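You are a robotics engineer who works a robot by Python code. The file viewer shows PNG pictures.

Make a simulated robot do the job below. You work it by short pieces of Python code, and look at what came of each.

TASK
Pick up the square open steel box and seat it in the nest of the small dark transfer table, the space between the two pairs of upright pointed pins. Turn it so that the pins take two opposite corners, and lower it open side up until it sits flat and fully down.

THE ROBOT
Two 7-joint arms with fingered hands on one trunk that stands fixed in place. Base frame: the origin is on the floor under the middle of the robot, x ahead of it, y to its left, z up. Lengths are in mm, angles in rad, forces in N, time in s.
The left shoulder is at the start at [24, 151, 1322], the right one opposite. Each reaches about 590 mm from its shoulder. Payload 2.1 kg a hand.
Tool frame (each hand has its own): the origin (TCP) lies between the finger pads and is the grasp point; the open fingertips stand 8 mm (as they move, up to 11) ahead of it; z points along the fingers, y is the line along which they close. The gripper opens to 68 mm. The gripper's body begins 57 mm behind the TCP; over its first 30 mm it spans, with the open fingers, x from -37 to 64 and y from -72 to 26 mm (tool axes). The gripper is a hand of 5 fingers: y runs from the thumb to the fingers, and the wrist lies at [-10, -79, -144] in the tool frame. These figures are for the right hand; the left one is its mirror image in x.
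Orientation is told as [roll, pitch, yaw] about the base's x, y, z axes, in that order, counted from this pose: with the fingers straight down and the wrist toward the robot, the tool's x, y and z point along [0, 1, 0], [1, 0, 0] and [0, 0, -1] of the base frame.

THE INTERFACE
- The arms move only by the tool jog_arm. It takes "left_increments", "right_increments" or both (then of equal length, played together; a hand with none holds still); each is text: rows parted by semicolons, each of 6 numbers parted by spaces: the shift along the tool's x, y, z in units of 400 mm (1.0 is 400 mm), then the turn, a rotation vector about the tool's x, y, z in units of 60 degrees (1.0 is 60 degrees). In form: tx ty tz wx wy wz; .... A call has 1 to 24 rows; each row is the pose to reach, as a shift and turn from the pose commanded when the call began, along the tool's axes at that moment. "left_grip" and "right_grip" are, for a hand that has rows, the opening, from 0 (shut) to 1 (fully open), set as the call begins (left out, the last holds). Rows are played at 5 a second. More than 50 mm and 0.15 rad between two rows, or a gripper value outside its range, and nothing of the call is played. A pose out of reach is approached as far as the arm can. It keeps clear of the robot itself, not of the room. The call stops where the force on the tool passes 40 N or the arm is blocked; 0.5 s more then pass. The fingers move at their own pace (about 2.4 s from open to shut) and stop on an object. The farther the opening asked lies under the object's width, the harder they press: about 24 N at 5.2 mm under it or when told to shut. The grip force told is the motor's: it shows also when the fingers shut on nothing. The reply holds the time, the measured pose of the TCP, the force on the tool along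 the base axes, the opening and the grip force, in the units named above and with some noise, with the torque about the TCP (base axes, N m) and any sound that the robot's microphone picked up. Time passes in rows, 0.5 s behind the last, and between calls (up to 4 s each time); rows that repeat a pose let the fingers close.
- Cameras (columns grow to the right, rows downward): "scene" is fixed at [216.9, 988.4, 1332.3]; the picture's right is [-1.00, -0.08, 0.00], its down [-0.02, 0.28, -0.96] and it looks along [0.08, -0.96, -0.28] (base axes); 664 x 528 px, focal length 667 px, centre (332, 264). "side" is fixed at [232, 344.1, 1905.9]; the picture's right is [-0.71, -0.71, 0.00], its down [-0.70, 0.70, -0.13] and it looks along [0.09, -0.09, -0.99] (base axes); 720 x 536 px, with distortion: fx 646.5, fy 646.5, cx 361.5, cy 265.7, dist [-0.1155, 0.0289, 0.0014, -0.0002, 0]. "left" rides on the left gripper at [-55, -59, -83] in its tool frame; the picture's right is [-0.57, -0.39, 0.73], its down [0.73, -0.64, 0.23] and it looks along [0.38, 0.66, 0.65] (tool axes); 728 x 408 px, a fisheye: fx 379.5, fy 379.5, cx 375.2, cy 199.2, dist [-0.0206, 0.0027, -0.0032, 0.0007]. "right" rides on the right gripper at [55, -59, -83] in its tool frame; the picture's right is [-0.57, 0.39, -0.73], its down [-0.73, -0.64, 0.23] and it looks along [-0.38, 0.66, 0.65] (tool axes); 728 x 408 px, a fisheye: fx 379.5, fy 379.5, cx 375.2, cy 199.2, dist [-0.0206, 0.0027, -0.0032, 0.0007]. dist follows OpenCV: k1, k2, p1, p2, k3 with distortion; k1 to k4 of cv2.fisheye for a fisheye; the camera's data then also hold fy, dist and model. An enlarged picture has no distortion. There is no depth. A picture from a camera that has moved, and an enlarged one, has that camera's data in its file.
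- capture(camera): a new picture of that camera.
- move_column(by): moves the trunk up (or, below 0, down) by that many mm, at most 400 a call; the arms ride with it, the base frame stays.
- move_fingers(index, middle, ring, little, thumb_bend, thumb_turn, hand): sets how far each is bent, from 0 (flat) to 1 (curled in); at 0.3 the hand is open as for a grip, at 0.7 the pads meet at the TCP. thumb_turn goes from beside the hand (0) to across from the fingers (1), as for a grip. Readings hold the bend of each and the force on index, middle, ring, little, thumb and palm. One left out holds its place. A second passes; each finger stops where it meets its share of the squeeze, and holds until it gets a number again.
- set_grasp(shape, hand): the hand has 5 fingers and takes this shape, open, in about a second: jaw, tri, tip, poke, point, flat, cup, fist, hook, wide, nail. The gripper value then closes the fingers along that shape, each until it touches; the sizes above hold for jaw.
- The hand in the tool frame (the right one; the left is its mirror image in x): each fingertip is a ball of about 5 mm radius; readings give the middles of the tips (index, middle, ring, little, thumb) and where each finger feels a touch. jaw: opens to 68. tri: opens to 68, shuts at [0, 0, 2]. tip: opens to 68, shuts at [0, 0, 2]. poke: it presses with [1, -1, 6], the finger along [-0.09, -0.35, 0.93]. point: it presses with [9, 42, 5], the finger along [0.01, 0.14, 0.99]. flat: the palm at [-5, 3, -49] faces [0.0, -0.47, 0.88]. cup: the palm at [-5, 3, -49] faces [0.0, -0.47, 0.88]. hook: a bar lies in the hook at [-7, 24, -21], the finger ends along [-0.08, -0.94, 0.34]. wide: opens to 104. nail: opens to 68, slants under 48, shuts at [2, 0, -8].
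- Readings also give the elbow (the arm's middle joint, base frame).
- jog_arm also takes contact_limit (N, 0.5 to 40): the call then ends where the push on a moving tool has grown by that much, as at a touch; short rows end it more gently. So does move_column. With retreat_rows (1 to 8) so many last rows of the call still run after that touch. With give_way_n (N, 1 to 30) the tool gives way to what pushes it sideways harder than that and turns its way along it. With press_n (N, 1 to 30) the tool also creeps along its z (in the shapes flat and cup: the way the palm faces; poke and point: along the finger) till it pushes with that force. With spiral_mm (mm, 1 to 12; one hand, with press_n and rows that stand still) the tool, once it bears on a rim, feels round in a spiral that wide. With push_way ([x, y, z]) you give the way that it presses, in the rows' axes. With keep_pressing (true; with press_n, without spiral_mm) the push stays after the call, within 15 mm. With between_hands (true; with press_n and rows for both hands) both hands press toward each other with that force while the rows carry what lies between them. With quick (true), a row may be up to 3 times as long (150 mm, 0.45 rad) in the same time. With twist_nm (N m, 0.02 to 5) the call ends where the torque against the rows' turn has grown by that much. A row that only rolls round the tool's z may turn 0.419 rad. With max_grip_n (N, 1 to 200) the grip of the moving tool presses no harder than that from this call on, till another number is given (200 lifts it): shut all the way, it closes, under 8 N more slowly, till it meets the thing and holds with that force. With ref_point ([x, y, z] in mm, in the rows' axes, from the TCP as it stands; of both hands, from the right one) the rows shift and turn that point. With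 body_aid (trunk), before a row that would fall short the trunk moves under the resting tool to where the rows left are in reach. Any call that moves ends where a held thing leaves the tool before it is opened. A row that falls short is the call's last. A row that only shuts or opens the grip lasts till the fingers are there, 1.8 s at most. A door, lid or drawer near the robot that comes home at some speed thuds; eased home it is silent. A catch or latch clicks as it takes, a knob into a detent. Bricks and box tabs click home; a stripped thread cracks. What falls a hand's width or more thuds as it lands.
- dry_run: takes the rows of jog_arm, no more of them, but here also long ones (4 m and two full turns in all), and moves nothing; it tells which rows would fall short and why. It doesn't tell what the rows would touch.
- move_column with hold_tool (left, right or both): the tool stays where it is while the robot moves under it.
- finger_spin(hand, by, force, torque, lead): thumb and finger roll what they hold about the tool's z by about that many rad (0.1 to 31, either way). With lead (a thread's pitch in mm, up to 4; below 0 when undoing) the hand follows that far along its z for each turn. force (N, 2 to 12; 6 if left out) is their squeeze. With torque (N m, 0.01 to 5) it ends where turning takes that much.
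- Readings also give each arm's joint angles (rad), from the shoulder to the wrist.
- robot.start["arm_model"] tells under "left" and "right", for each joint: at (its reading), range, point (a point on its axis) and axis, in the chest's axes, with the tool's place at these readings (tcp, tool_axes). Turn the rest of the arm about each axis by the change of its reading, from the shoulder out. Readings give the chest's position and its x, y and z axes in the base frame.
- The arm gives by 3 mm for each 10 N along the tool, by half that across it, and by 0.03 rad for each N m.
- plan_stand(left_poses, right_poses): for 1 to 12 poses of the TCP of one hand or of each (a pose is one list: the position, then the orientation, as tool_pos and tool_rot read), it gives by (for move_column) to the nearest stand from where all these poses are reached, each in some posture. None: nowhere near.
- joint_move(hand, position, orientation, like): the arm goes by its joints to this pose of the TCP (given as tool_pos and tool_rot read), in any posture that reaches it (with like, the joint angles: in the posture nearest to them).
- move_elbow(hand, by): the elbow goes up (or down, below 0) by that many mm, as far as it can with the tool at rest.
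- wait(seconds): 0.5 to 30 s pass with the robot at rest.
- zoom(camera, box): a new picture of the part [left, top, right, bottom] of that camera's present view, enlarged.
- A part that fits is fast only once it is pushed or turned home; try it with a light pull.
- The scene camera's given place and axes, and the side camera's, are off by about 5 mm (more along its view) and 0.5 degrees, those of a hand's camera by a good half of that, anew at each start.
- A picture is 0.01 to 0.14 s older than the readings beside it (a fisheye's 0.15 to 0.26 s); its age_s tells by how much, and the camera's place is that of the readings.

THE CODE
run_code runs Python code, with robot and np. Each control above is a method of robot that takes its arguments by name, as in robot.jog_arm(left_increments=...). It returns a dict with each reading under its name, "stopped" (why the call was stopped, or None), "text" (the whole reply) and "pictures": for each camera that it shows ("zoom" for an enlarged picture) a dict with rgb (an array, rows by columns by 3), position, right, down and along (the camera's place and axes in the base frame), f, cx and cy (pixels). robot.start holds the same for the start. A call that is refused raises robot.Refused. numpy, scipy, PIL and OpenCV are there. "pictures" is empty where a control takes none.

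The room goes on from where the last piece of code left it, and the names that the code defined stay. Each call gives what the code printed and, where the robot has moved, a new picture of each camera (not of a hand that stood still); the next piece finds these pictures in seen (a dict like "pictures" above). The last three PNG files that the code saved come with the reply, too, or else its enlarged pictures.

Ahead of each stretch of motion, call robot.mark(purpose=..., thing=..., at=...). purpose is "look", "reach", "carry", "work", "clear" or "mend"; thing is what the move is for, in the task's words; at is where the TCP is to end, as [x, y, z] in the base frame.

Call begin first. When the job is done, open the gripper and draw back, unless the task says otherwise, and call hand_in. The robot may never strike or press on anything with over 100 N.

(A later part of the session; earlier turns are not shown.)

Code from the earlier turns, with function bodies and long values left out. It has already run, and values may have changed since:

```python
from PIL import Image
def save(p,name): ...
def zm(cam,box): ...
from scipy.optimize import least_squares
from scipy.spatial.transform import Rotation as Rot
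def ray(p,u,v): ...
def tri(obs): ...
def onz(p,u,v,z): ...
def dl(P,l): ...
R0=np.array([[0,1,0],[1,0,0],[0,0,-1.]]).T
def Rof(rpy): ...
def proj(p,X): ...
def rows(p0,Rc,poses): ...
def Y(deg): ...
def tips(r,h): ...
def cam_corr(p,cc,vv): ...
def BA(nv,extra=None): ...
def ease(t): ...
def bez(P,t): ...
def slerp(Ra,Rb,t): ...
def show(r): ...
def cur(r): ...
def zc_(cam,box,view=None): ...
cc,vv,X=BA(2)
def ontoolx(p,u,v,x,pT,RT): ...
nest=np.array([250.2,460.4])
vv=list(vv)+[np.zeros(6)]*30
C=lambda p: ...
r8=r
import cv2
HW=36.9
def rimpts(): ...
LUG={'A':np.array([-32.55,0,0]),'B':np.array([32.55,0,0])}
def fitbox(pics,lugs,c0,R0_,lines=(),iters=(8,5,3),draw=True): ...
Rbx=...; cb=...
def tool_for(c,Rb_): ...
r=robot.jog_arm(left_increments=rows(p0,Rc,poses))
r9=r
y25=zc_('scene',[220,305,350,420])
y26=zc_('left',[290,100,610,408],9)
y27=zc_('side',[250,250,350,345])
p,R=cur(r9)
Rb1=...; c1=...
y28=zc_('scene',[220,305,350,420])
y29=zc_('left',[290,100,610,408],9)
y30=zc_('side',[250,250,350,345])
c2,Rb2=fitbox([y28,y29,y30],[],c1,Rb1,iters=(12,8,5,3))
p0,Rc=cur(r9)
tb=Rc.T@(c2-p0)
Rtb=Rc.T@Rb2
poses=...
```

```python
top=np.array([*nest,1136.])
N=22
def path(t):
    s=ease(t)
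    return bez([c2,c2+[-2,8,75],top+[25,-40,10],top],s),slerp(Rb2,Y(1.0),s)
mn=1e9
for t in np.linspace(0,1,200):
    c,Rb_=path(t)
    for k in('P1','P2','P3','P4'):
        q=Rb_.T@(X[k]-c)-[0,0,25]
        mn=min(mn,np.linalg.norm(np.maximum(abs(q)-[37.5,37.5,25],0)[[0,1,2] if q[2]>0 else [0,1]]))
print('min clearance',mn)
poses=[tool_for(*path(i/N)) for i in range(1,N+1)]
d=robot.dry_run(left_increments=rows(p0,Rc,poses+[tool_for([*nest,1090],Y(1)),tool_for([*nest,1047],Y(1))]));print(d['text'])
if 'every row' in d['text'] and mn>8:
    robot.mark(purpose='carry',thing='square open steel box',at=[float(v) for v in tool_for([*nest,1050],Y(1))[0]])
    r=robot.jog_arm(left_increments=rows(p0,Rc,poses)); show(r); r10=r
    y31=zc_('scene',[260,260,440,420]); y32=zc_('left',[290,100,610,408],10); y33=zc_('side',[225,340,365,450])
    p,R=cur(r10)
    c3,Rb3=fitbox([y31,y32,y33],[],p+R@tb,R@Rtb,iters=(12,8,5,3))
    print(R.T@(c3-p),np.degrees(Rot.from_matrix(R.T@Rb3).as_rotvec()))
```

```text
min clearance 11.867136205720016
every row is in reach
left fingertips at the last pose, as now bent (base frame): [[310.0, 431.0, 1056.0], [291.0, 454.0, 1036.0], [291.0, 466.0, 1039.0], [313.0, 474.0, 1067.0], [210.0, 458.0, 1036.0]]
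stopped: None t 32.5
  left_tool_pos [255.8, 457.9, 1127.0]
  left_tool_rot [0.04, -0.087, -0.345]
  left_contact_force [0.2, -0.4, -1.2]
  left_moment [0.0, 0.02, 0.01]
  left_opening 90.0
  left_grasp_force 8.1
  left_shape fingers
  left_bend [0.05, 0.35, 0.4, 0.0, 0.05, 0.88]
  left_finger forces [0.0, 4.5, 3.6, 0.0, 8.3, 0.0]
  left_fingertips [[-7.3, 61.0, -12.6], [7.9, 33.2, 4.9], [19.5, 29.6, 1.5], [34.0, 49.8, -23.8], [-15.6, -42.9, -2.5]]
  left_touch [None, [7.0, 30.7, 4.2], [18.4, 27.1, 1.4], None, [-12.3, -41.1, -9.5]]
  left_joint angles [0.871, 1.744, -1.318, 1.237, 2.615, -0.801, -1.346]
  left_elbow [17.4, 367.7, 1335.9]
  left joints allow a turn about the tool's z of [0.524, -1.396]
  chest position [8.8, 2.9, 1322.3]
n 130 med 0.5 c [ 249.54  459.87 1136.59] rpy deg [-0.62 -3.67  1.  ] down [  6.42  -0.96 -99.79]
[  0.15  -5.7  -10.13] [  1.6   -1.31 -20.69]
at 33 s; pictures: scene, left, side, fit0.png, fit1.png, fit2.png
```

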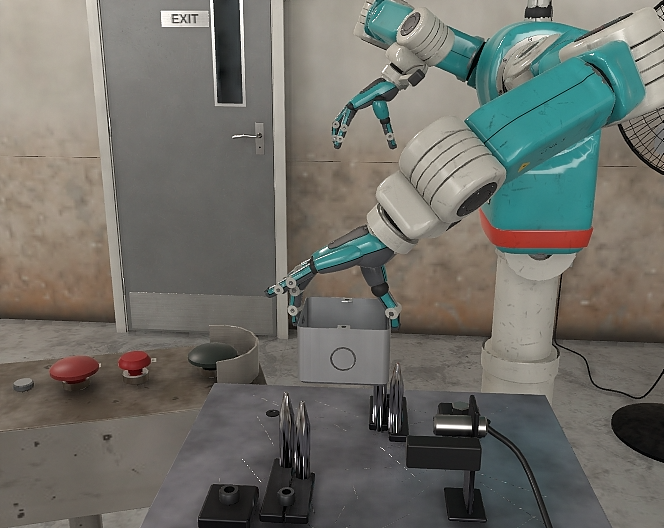

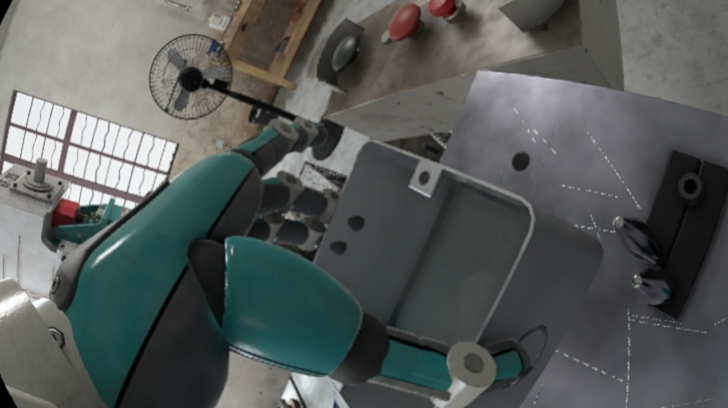

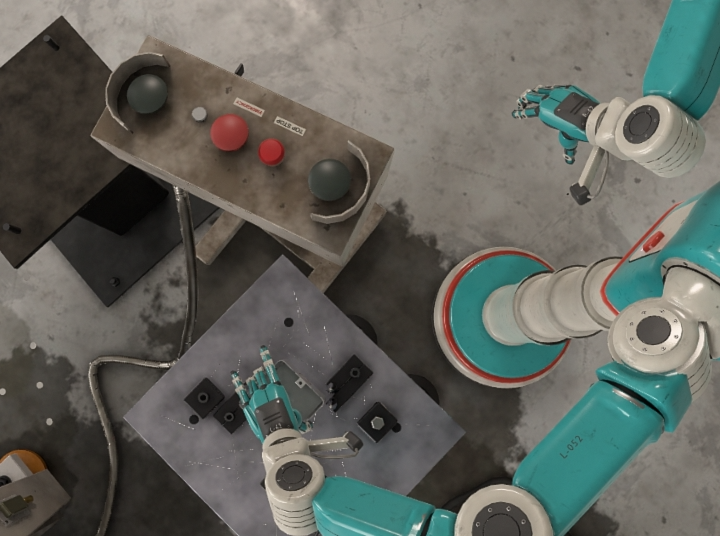

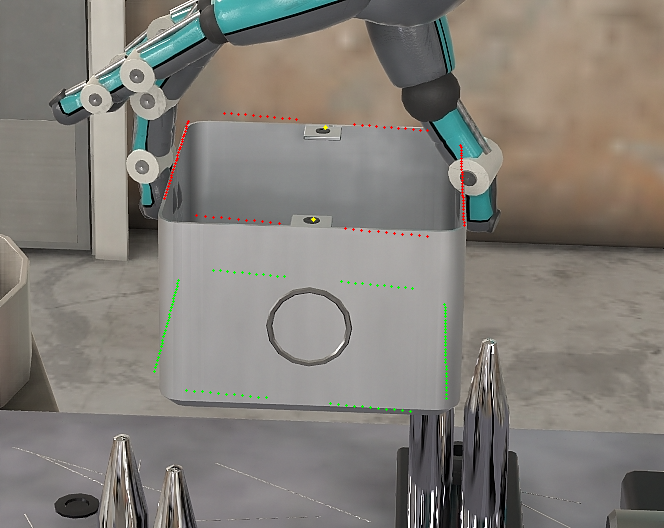

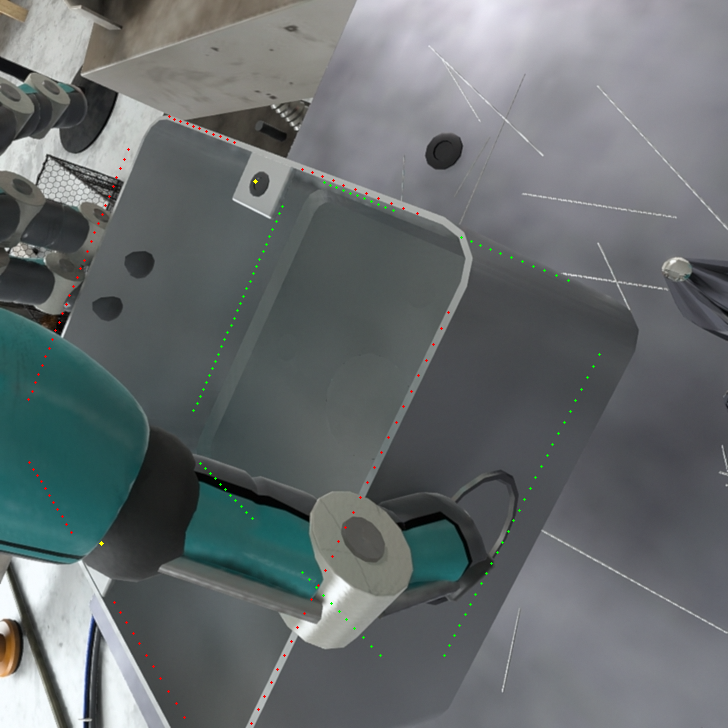

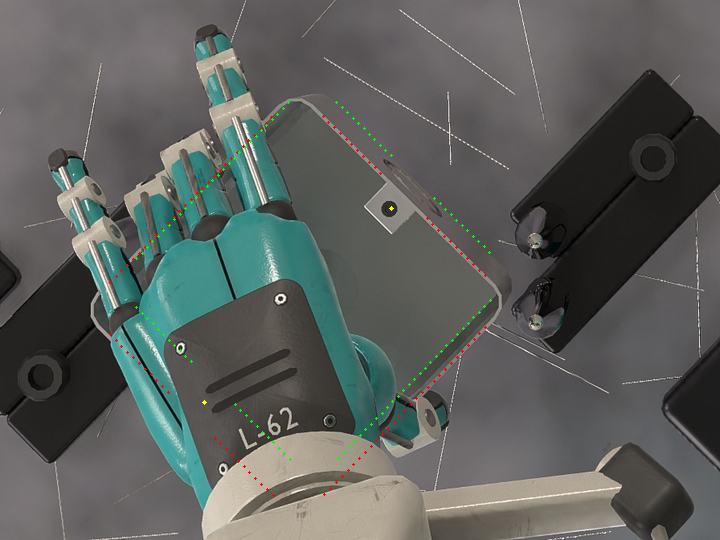

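```python
c3,Rb3=fitbox([y31,y32,y33],[(y31,'A',322.5,131),(y31,'B',312,220.5),(y32,'A',259,184),(y33,'A',389.5,209)],p+R@tb,R@Rtb,
  lines=[(y31,'+u',190,222.5),(y31,'+u',440,230),(y31,'-u',210,122.5),(y31,'-u',420,127.5),(y32,'-u',175,121),(y32,'-u',440,218),(y32,'-n',462,283),(y32,'-n',251,722),(y32,'+n',143,141),(y32,'+n',67,325),(y32,'+u',160,712),(y33,'-u',320,113),(y33,'-u',490,285),(y33,'-n',485,327),(y33,'-n',425,389)],iters=())
print(R.T@(c3-p),np.degrees(Rot.from_matrix(R.T@Rb3).as_rotvec()))
for k in('P1','P2','P3','P4'): print(k,Rb3.T@(X[k]-c3))
y34=zc_('left',[540,170,700,330],10);save(y34,'fit2.png')
print(proj(C(y34),X['P3']),proj(C(y34),X['P4']),y34['f'])
```

```text
Traceback (most recent call last):
  File "code27", line 1, in <module>
    c3,Rb3=fitbox([y31,y32,y33],[(y31,'A',322.5,131),(y31,'B',312,220.5),(y32,'A',259,184),(y33,'A',389.5,209)],p+R@tb,R@Rtb,
           ~~~~~~^^^^^^^^^^^^^^^^^^^^^^^^^^^^^^^^^^^^^^^^^^^^^^^^^^^^^^^^^^^^^^^^^^^^^^^^^^^^^^^^^^^^^^^^^^^^^^^^^^^^^^^^^^^^
  File "code22", line 41, in fitbox
    print('n',len(ed),'med',np.median(abs(so.fun[6:])).round(2),'c',c,'rpy deg',np.degrees(Rot.from_matrix(R@R0.T).as_euler('xyz')),'down',R[:,2].round(4)*100)
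                                          ^^
UnboundLocalError: cannot access local variable 'so' where it is not associated with a value
at 33 s; pictures: none, as the robot has not moved
```

```python
def fitman(pics,lugs,lines,c0,R0_):
    CP={id(p):C(p) for p in pics}
    W={'-u':([-HW,0,0],[0,1,0]),'+u':([HW,0,0],[0,1,0]),'-n':([0,-HW,0],[1,0,0]),'+n':([0,HW,0],[1,0,0])}
    def pose(x): return c0+x[:3],R0_@Rot.from_rotvec(x[3:]/50).as_matrix()
    def res(x):
        c,R=pose(x);r=[]
        for p,n,u,v in lugs: r+=list(proj(CP[id(p)],c+R@LUG[n])-[u,v])
        for p,w,u,v in lines:
            P_,t=map(np.array,W[w]);a=proj(CP[id(p)],c+R@P_);b=proj(CP[id(p)],c+R@(P_+t));d=(b-a)/np.linalg.norm(b-a)
            r.append(d[0]*(v-a[1])-d[1]*(u-a[0]))
        return np.array(r)
    so=least_squares(res,np.zeros(6),loss='soft_l1');c,R=pose(so.x)
    print(so.fun.round(1));print('c',c,'rpy',np.degrees(Rot.from_matrix(R@R0.T).as_euler('xyz')))
    for j,p in enumerate(pics):
        im=p['rgb'].astype('uint8').copy()
        for P_,t in rimpts():
            for dz,col in((0,(255,0,0)),(47.5,(0,255,0))):
                a=proj(CP[id(p)],c+R@(P_+[0,0,dz]));cv2.circle(im,(int(a[0]),int(a[1])),1,col,-1)
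        Image.fromarray(im).save('fit%d.png'%j)
    return c,R
c3,Rb3=fitman([y31,y32,y33],[(y31,'A',322.5,131),(y31,'B',312,220.5),(y32,'A',259,184),(y33,'A',389.5,209)],
  [(y31,'+u',190,222.5),(y31,'+u',440,230),(y31,'-u',210,122.5),(y31,'-u',420,127.5),(y32,'-u',175,121),(y32,'-u',440,218),(y32,'-n',462,283),(y32,'-n',251,722),(y32,'+n',143,141),(y32,'+n',67,325),(y32,'+u',160,712),(y33,'-u',320,113),(y33,'-u',490,285),(y33,'-n',485,327),(y33,'-n',425,389)],p+R@tb,R@Rtb)
print(R.T@(c3-p),np.degrees(Rot.from_matrix(R.T@Rb3).as_rotvec()))
for k in('P1','P2','P3','P4'): print(k,Rb3.T@(X[k]-c3))
y34=zc_('left',[540,170,700,330],10);save(y34,'fit2.png')
print(proj(C(y34),X['P3']),proj(C(y34),X['P4']),y34['f'])
```

```text
[  1.6   0.3   2.4  -1.2   0.1  -0.2   1.3  -0.4  -1.9   1.3  -1.1   2.4   0.9   3.5  -3.9  -3.7   0.6   0.8 -10.9   1.1  -3.2   0.4   1.4]
c [ 249.49  460.05 1136.08] rpy [ 0.35 -0.99  1.46]
[ 0.27 -5.85 -9.63] [  4.43  -0.82 -21.11]
P1 [31.81 47.04 61.43]
P2 [46.99 32.04 61.22]
P3 [-46.89 -32.8   59.46]
P4 [-31.99 -47.75  59.41]
[247.83 234.  ] [333.82 405.93] 908.3
at 33 s; pictures: fit0.png, fit1.png, fit2.png
```

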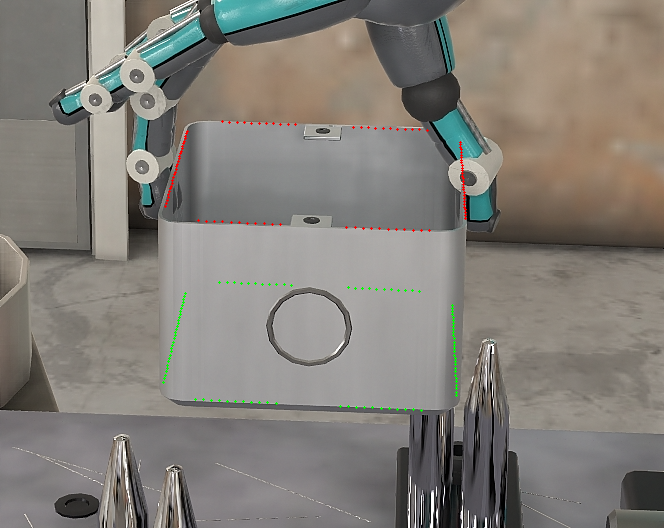

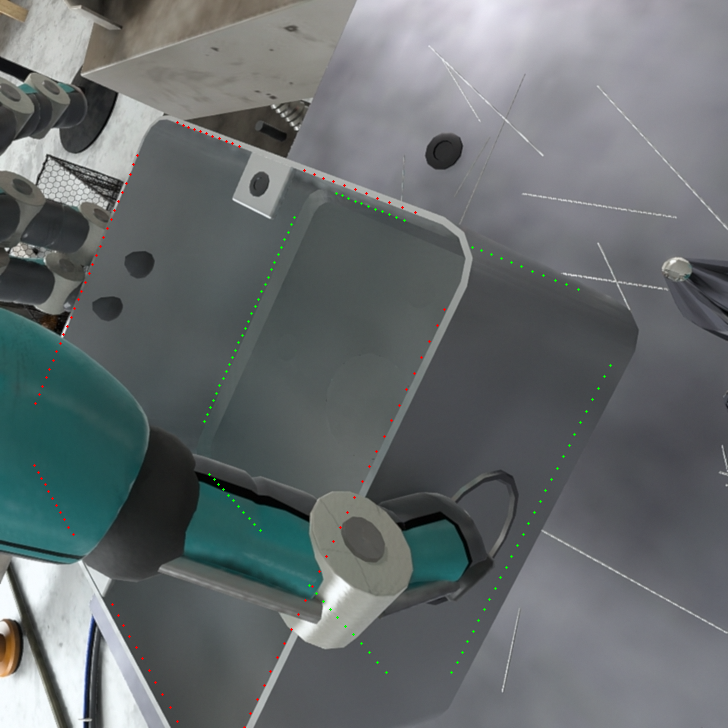

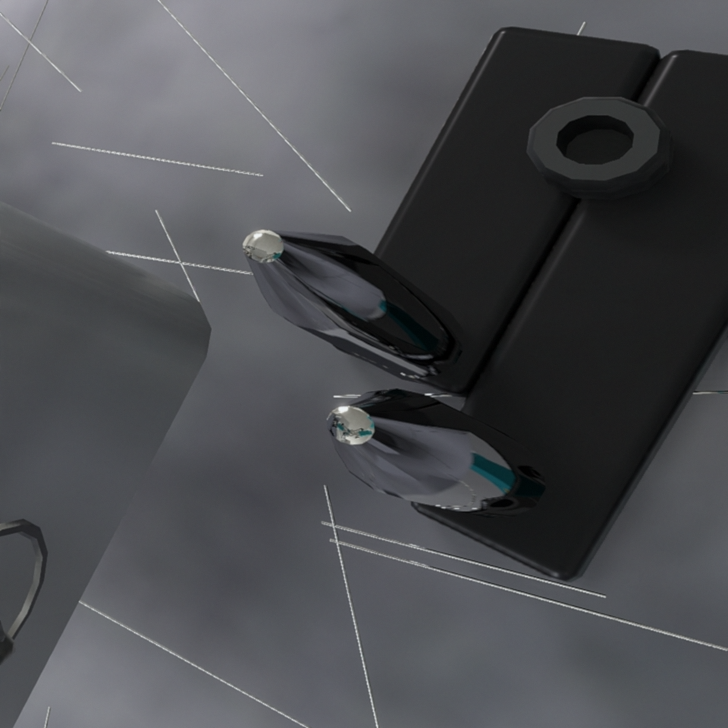

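```python
ob=[(y34,'P3',263,246),(y34,'P4',352,425),(y32,'s2',598,86),(y32,'s3',525,74),(y32,'s1',543,156)]
sc_=np.array([1,1,1,1e-3,1e-3,1e-3])
def rs(x):
    vv[10]=x*sc_
    return np.concatenate([proj(C(p_),X[n])-[u,v] for p_,n,u,v in ob]+[x/np.array([2,2,2,6,6,6])])
so=least_squares(rs,np.zeros(6));print(so.x,rs(so.x).round(1),C(y34)['position']-y34['position'])
LG=[(y31,'A',322.5,131),(y31,'B',312,220.5),(y32,'A',259,184),(y33,'A',389.5,209)]
LN=[(y31,'+u',190,222.5),(y31,'+u',440,230),(y31,'-u',210,122.5),(y31,'-u',420,127.5),(y32,'-u',175,121),(y32,'-u',440,218),(y32,'-n',462,283),(y32,'-n',251,722),(y32,'+n',143,141),(y32,'+n',67,325),(y32,'+u',160,712),(y33,'-u',320,113),(y33,'-u',490,285),(y33,'-n',485,327),(y33,'-n',425,389)]
c4,Rb4=fitman([y31,y33],[l for l in LG if l[0] is not y32],[l for l in LN if l[0] is not y32],c3,Rb3)
c3,Rb3=fitman([y31,y32,y33],LG,LN,c3,Rb3)
for k in('P1','P2','P3','P4'): print(k,Rb3.T@(X[k]-c3))
```

```text
[ 0.19 -1.07  2.84 -0.37  0.7  -3.46] [-0.3  0.4  0.2 -0.3 -0.1 -0.3 -0.3  0.9  0.6 -0.7  0.1 -0.5  1.4 -0.1  0.1 -0.6] [ 0.37 -1.16 -1.01]
[ 1.1 -0.3 -0.7 -0.8  0.1  0.   0.5  0.1  0.   0.3  0.9 -0.7 -0.2  0. ]
c [ 249.91  460.3  1136.18] rpy [0.09 0.13 0.93]
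[-0.6 -1.1 -0.1 -1.2 -0.6  0.5  1.3 -4.1  0.1 -0.2 -0.9 -0.4  0.7  4.   0.6  0.5  0.4  1.2  0.1 -1.7 -5.7 -2.1 -1.1]
c [ 250.14  459.4  1136.01] rpy [-0.05 -0.12  1.46]
P1 [32.89 47.35 60.41]
P2 [48.07 32.34 60.32]
P3 [-45.81 -32.52  60.2 ]
P4 [-30.92 -47.46  60.27]
at 33 s; pictures: fit0.png, fit1.png, fit2.png
```

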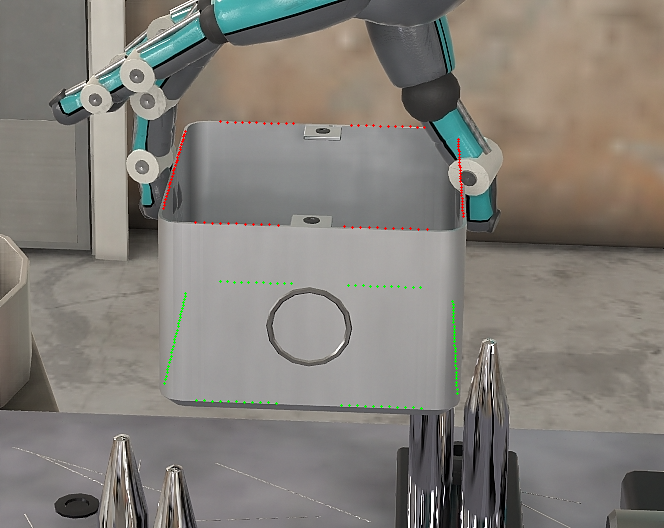

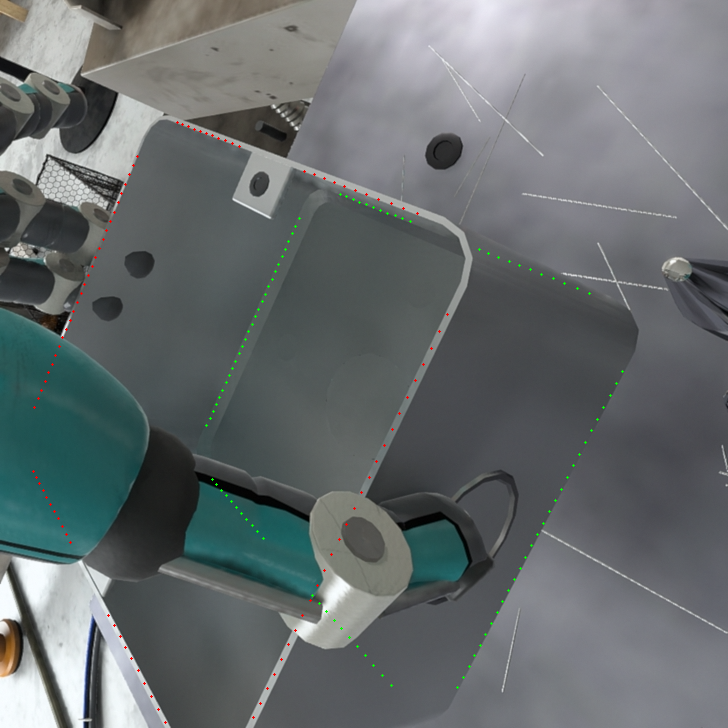

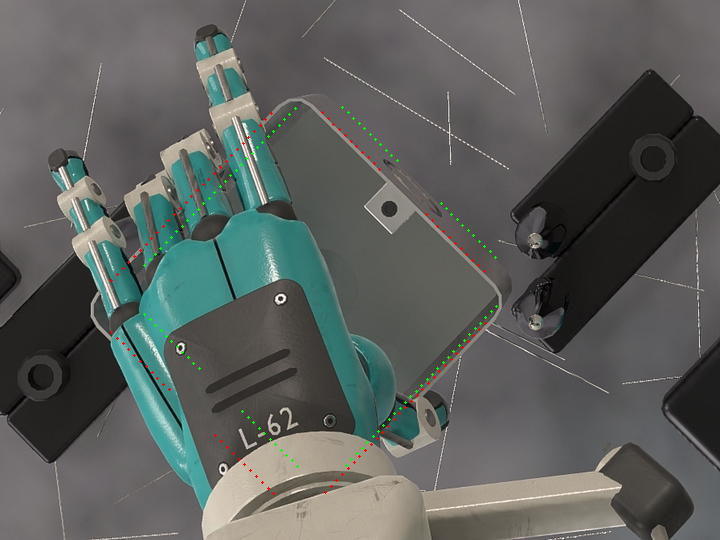

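```python
p0,Rc=cur(r10)
dzs=[2,6,11,16,21,26,31,36,41,46,51,56,61,66,71,75.5,79,82,84,85.5,86.7,87.7]
poses=[(p0+np.array([0.15,0.5,0])*min(1,d/11)+[0,0,-d],Rc) for d in dzs]
robot.mark(purpose='carry',thing='square open steel box',at=[float(v) for v in poses[-1][0]])
r=robot.jog_arm(left_increments=rows(p0,Rc,poses),contact_limit=3.5); show(r); r11=r
print([l for l in r['text'].split('\n') if 'sound' in l or 'hear' in l])
y35=zc_('scene',[260,335,440,490]); y36=zc_('left',[330,60,700,408],11); y37=zc_('side',[225,340,365,450])
save(y35,'y35.png');save(y36,'y36.png');save(y37,'y37.png')
```

```text
stopped: stopped in row 22 (left hand): the force on the tool changed by as much as was asked; the commanded pose now lies on the row's line, as far along as the tool got t 38.4
  left_tool_pos [257.1, 459.1, 1040.2]
  left_tool_rot [0.038, -0.085, -0.343]
  left_contact_force [-0.7, 0.1, 0.1]
  left_moment [0.01, 0.02, -0.04]
  left_opening 89.8
  left_grasp_force 8.0
  left_shape fingers
  left_bend [0.05, 0.35, 0.4, 0.0, 0.05, 0.88]
  left_finger forces [0.0, 4.4, 3.4, 0.0, 8.1, 0.1]
  left_fingertips [[-7.3, 61.0, -12.6], [7.9, 33.2, 4.9], [19.5, 29.6, 1.5], [34.0, 49.8, -23.8], [-16.6, -43.3, -3.2]]
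  left_touch [None, [8.3, 31.5, 3.8], [18.0, 27.4, 1.0], None, [-13.5, -40.8, -8.8]]
  left_joint angles [0.12, 1.466, -0.747, 0.963, 2.815, -0.747, -1.648]
  left_elbow [48.3, 366.9, 1284.3]
  left joints allow a turn about the tool's z of [0.349, 0.0]
  chest position [8.7, 3.5, 1321.7]
[]
at 38 s; pictures: scene, left, side, y35.png, y36.png, y37.png
```

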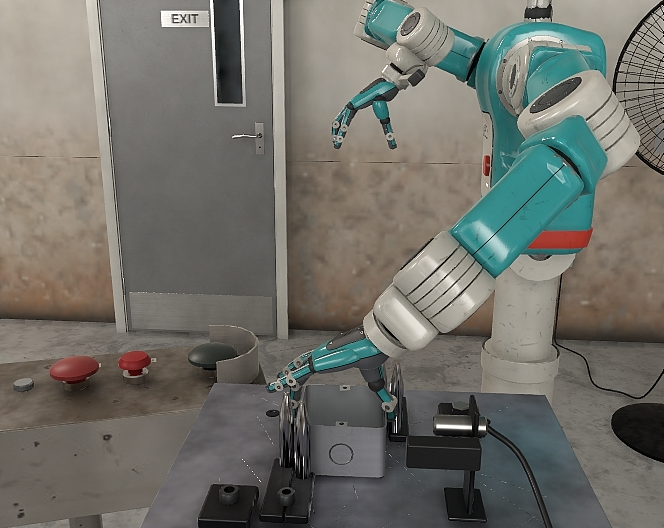

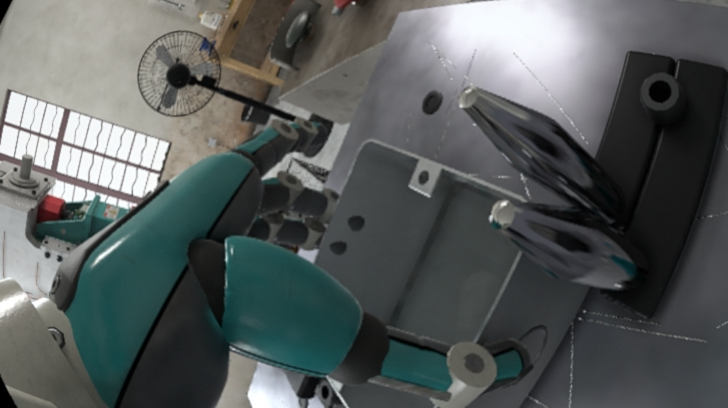

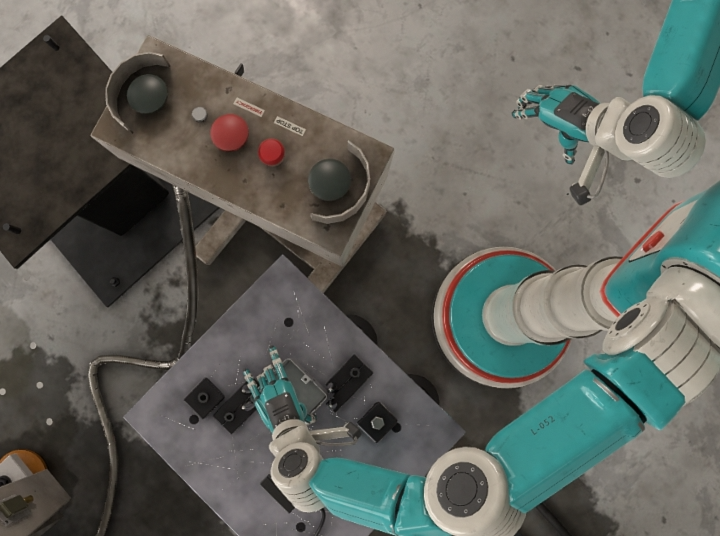

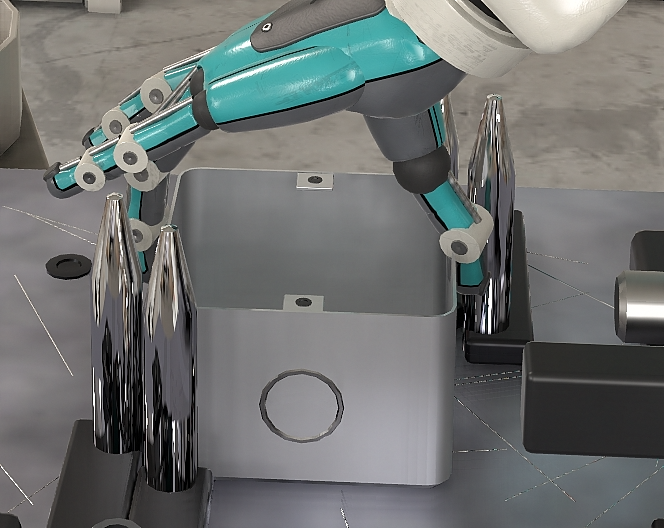

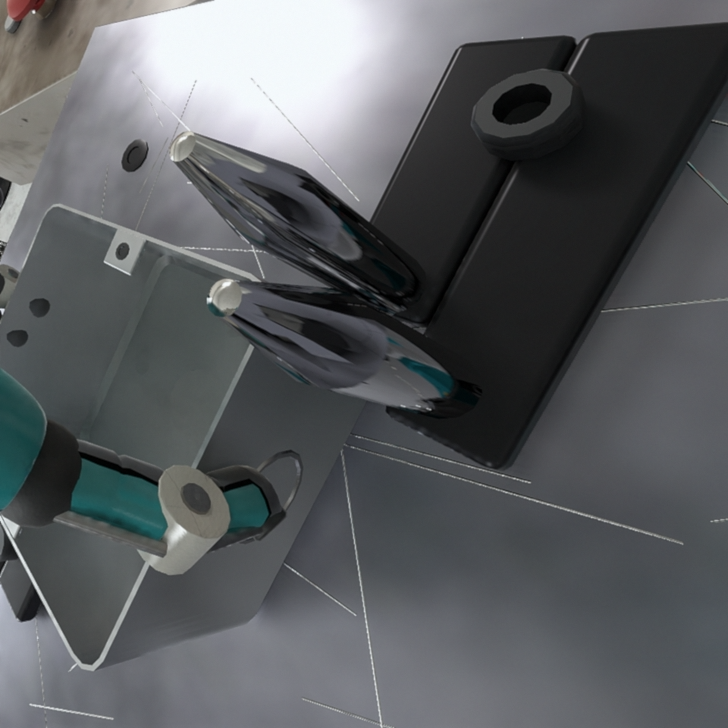

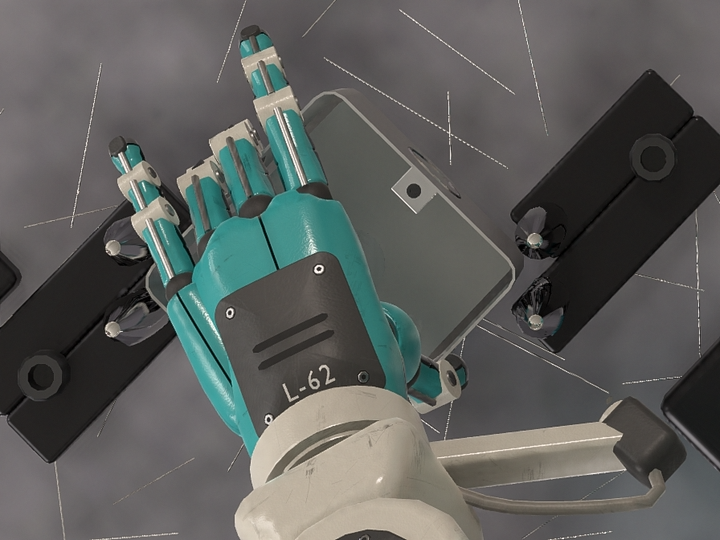

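```python
A,e=tri([(C(y35),315,179.5),(C(y37),413.5,190.5)]);print(A,e)
B=onz(C(y35),303.5,302.5,1049.6);print(B,np.linalg.norm(A-B),(A+B)/2)
if abs(A[2]-1049.7)<1.5:
    robot.mark(purpose='clear',thing='square open steel box',at=[245.0,400.0,1190.0])
    r=robot.move_fingers(middle=0.27,ring=0.30,thumb_bend=0.08,hand='left'); show(r); r12=r
    print((tips(r12,'left')-(A+B)/2)@Y(1))
    y38=zc_('scene',[260,335,440,490]); y39=zc_('side',[225,340,365,450]);save(y38,'y38.png');save(y39,'y39.png')
```

```text
[ 251.64  428.77 1049.37] [0.03, 0.03]
[ 250.16  494.79 1049.6 ] 66.03506019740902 [ 250.9   461.78 1049.49]
stopped: None t 39.4
  left_tool_pos [256.0, 459.0, 1041.3]
  left_tool_rot [0.042, -0.083, -0.343]
  left_contact_force [-3.7, -0.8, 2.3]
  left_mean force [-2.25, -0.61, 1.2]
  left_moment [0.03, 0.05, 0.08]
  left_opening 96.7
  left_grasp_force 2.0
  left_shape fingers
  left_bend [0.05, 0.27, 0.3, 0.0, 0.0, 1.0]
  left_finger forces [0.0, 0.0, 0.0, 0.0, 3.8, 0.1]
  left_fingertips [[-7.3, 61.0, -12.6], [8.3, 42.1, 4.0], [18.9, 38.0, 2.4], [34.0, 49.8, -23.8], [-2.5, -51.6, -5.2]]
  left_touch [None, None, None, None, [-0.9, -41.7, -13.6]]
  left_joint angles [0.131, 1.459, -0.747, 0.955, 2.798, -0.75, -1.637]
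  left_elbow [46.6, 365.5, 1282.9]
  chest position [7.0, 2.9, 1321.9]
[[-31.27  58.22  -9.11]
 [ -9.86  47.58   8.33]
 [  1.49  47.31   6.64]
 [ 11.21  61.16 -21.06]
 [ 12.87 -44.42   7.39]]
at 39 s; pictures: scene, left, side, y38.png, y39.png
```

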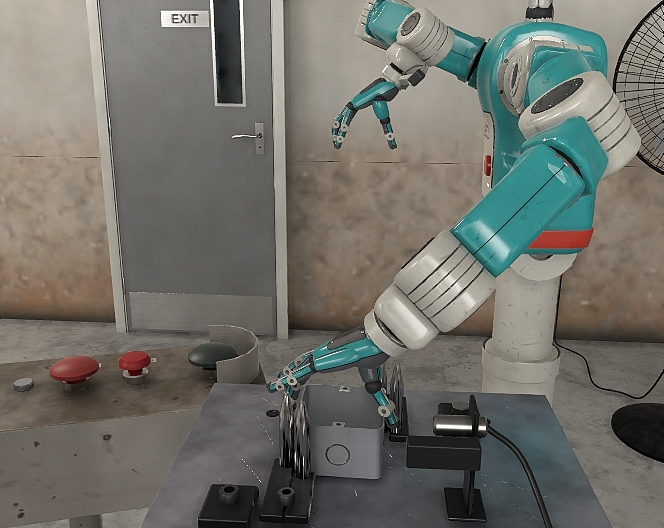

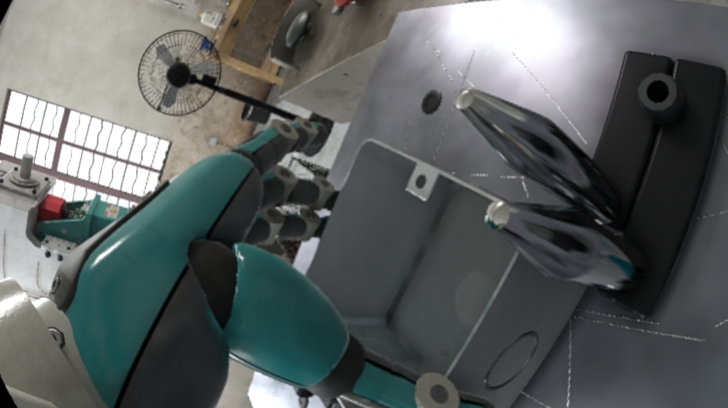

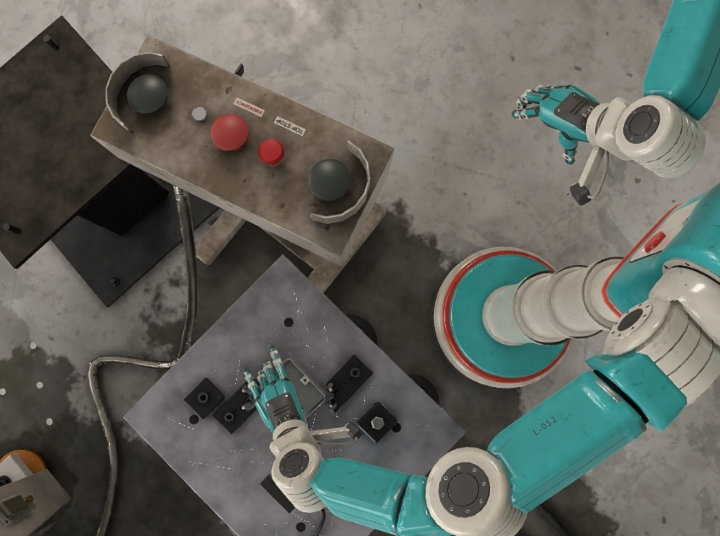

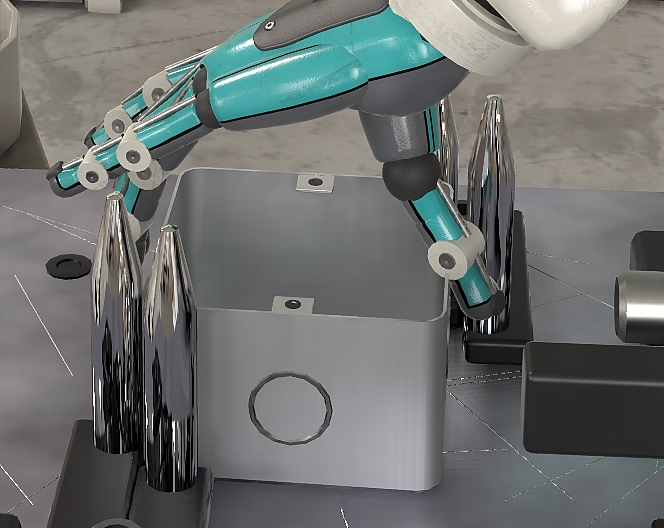

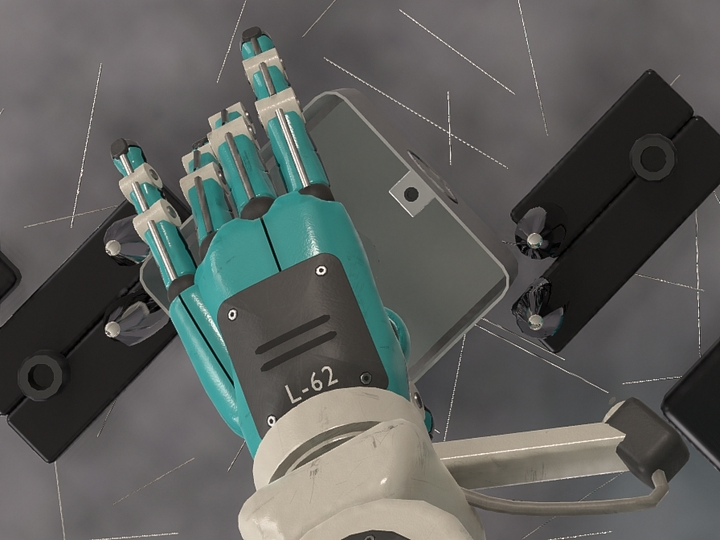

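```python
y40=zc_('scene',[260,335,440,490]); y41=zc_('side',[225,340,365,450]);save(y40,'y40.png');save(y41,'y41.png')
A,e=tri([(C(y38),315.5,181.5),(C(y39),411.5,194.5)]);print(A,e)
B=onz(C(y38),293,304.5,1049.8);print(B,np.linalg.norm(A-B),(A+B)/2,np.degrees(np.arctan2(*(B-A)[[1,0]]))-90)
p0,Rc=cur(r12)
end=np.array([262,385,1175.]);Re=Y(0)
st=p0+[-4.5,-1.5,2]
poses=[(p0+[-2,-.7,.5],Rc),(st,Rc)]
N=12
for i in range(1,N+1):
    s=ease(i/N)
    poses.append((bez([st,st+[0,0,60],st+[0,0,125],end],s),slerp(Rc,Re,ease(max(0,(s-.25)/.75)))))
for p_,R_ in poses: print(p_,np.degrees(Rot.from_matrix(R_@R0.T).as_euler('xyz')))
print(robot.dry_run(left_increments=rows(p0,Rc,poses))['text'])
```

```text
[ 251.34  429.92 1049.37] [0.12, 0.12]
[ 252.63  496.33 1049.8 ] 66.41929756194399 [ 251.99  463.13 1049.58] -1.110778303876387
[ 254.   458.3 1041.8] [  2.41  -4.76 -19.65]
[ 251.5  457.5 1043.3] [  2.41  -4.76 -19.65]
[ 251.5   457.5  1046.85] [  2.41  -4.76 -19.65]
[ 251.5   457.47 1056.69] [  2.41  -4.76 -19.65]
[ 251.54  457.22 1071.55] [  2.41  -4.76 -19.65]
[ 251.68  456.24 1089.87] [  2.4   -4.75 -19.64]
[ 252.06  453.64 1109.76] [  2.17  -4.43 -18.16]
[ 252.81  448.44 1129.14] [  1.63  -3.61 -14.53]
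[ 254.05  439.9  1146.06] [ 1.   -2.49 -9.84]
[ 255.77  428.03 1159.14] [ 0.5  -1.39 -5.4 ]
[ 257.81  413.95 1167.83] [ 0.19 -0.57 -2.19]
[ 259.84  399.95 1172.58] [ 0.04 -0.14 -0.53]
[ 261.39  389.2  1174.54] [ 0.   -0.01 -0.04]
[ 262.  385. 1175.] [-0.  0.  0.]
every row is in reach
left fingertips at the last pose, as now bent (base frame): [[322.0, 377.0, 1187.0], [303.0, 392.0, 1170.0], [299.0, 404.0, 1172.0], [311.0, 419.0, 1198.0], [210.0, 382.0, 1178.0]]
at 39 s; pictures: scene, side, y40.png, y41.png
```

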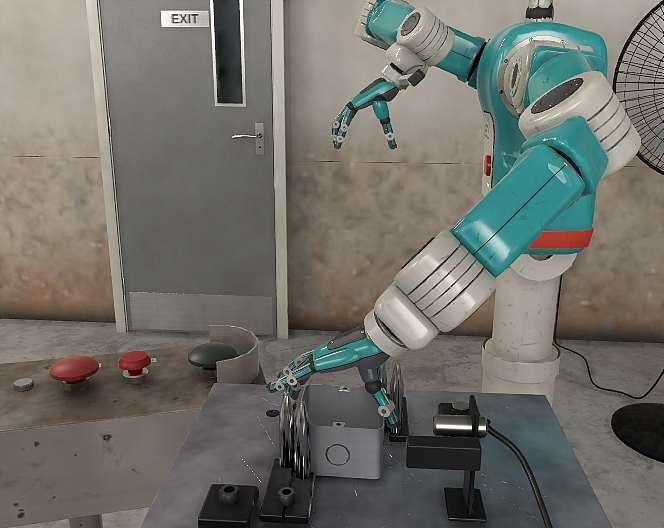

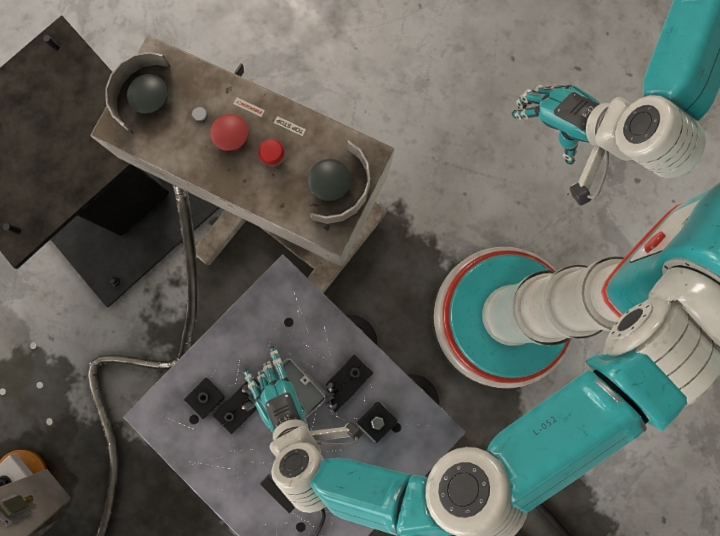

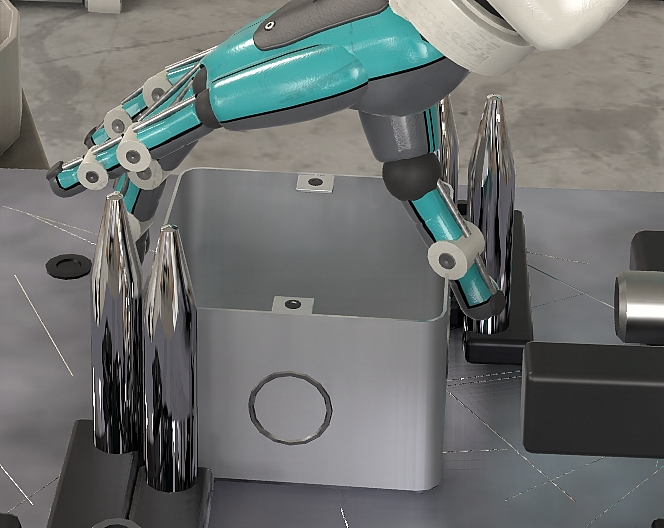

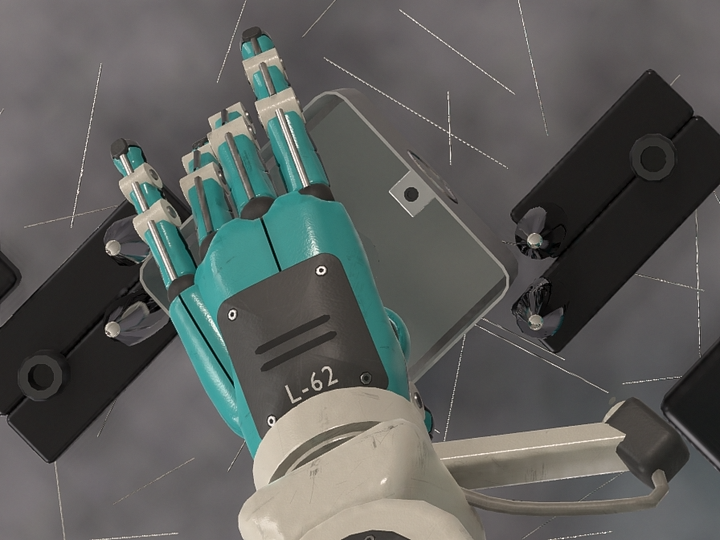

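```python
robot.mark(purpose='clear',thing='square open steel box',at=[float(v) for v in end])
r=robot.jog_arm(left_increments=rows(p0,Rc,poses)); show(r); r13=r
y42=zc_('scene',[260,335,440,490]); y43=zc_('side',[225,340,365,450]); y44=zc_('left',[250,150,600,408],13)
save(y42,'y42.png');save(y43,'y43.png');save(y44,'y44.png')
```

```text
stopped: None t 42.8
  left_tool_pos [262.6, 385.2, 1174.0]
  left_tool_rot [0.001, -0.004, -0.009]
  left_contact_force [-0.7, 0.2, 0.5]
  left_moment [-0.05, 0.0, 0.02]
  left_opening 95.9
  left_grasp_force 0.0
  left_shape fingers
  left_bend [0.05, 0.27, 0.3, 0.0, 0.0, 1.0]
  left_finger forces [0.0, 0.0, 0.0, 0.0, 0.1, 0.0]
  left_fingertips [[-7.3, 61.0, -12.6], [7.7, 40.8, 3.2], [18.7, 38.4, 1.1], [34.0, 49.8, -23.8], [0.2, -49.3, -3.6]]
  left_joint angles [-0.775, 1.157, 1.061, 1.894, 1.393, -1.211, -0.052]
  left_elbow [-14.9, 358.9, 1266.0]
  left joints allow a turn about the tool's z of [2.618, -3.491]
  chest position [7.8, 2.7, 1321.8]
at 43 s; pictures: scene, left, side, y42.png, y43.png, y44.png
```

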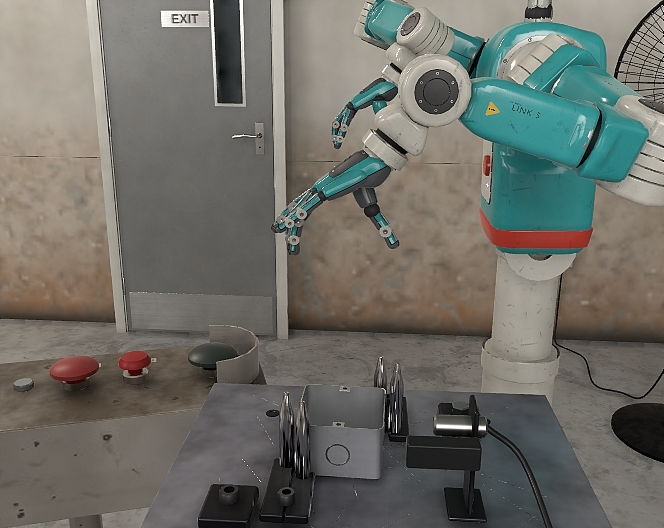

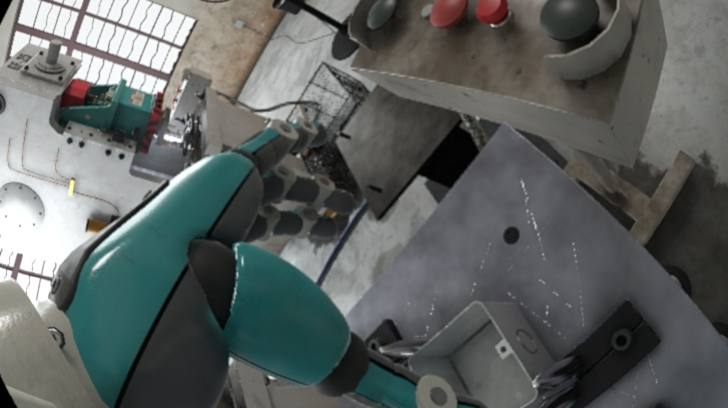

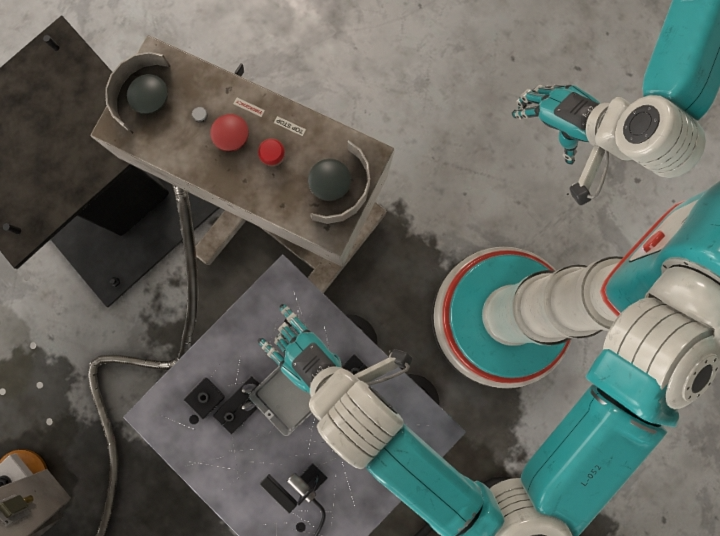

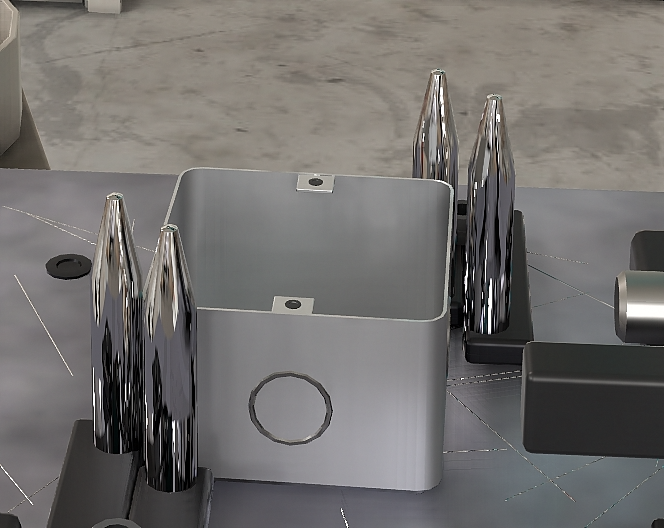

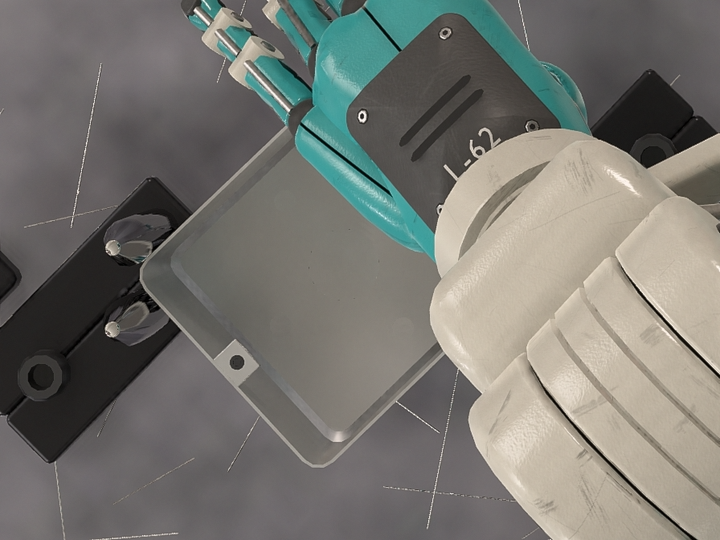

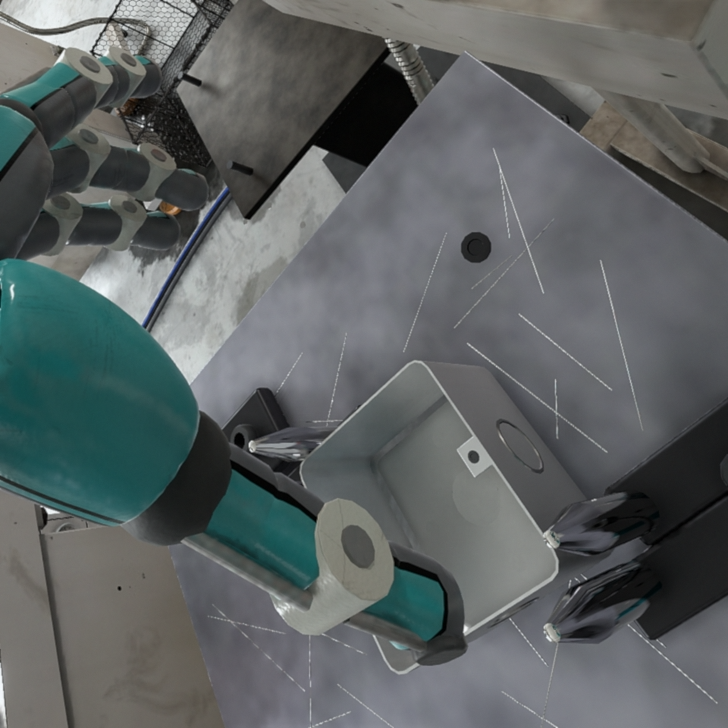

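```python
cf,Rf=fitman([y42,y43,y41],[(y42,'A',315.5,182),(y42,'B',293,304.5),(y43,'B',237,362),(y41,'A',411.5,194.5)],
 [(y42,'+u',210,309),(y42,'+u',420,320.5),(y42,'-u',205,168.5),(y42,'-u',430,180),(y43,'+u',150,294),(y43,'+u',300,456),(y43,'-n',340,454),(y43,'-n',435,363),(y43,'+n',150,256),(y43,'+n',275,137)],np.array([252,463,1049.6]),Y(-1))
print('offset from nest',cf[:2]-nest)
for k in('P1','P2','P3','P4'): print(k,Rf.T@(X[k]-cf))
```

```text
[ 0.1 -0.3  0.5 -0.2 -0.6  0.3 -1.   0.3 -0.2  0.2  0.2  0.1 -1.1 -0.4 -1.8 -2.6  1.6  1.2]
c [ 251.99  462.72 1049.37] rpy [-0.16  0.08 -1.03]
offset from nest [1.79 2.32]
P1 [ 31.45  44.16 -26.46]
P2 [ 45.96  28.51 -26.52]
P3 [-50.66 -32.2  -26.21]
P4 [-36.43 -47.78 -26.12]
at 43 s; pictures: fit0.png, fit1.png, fit2.png
```

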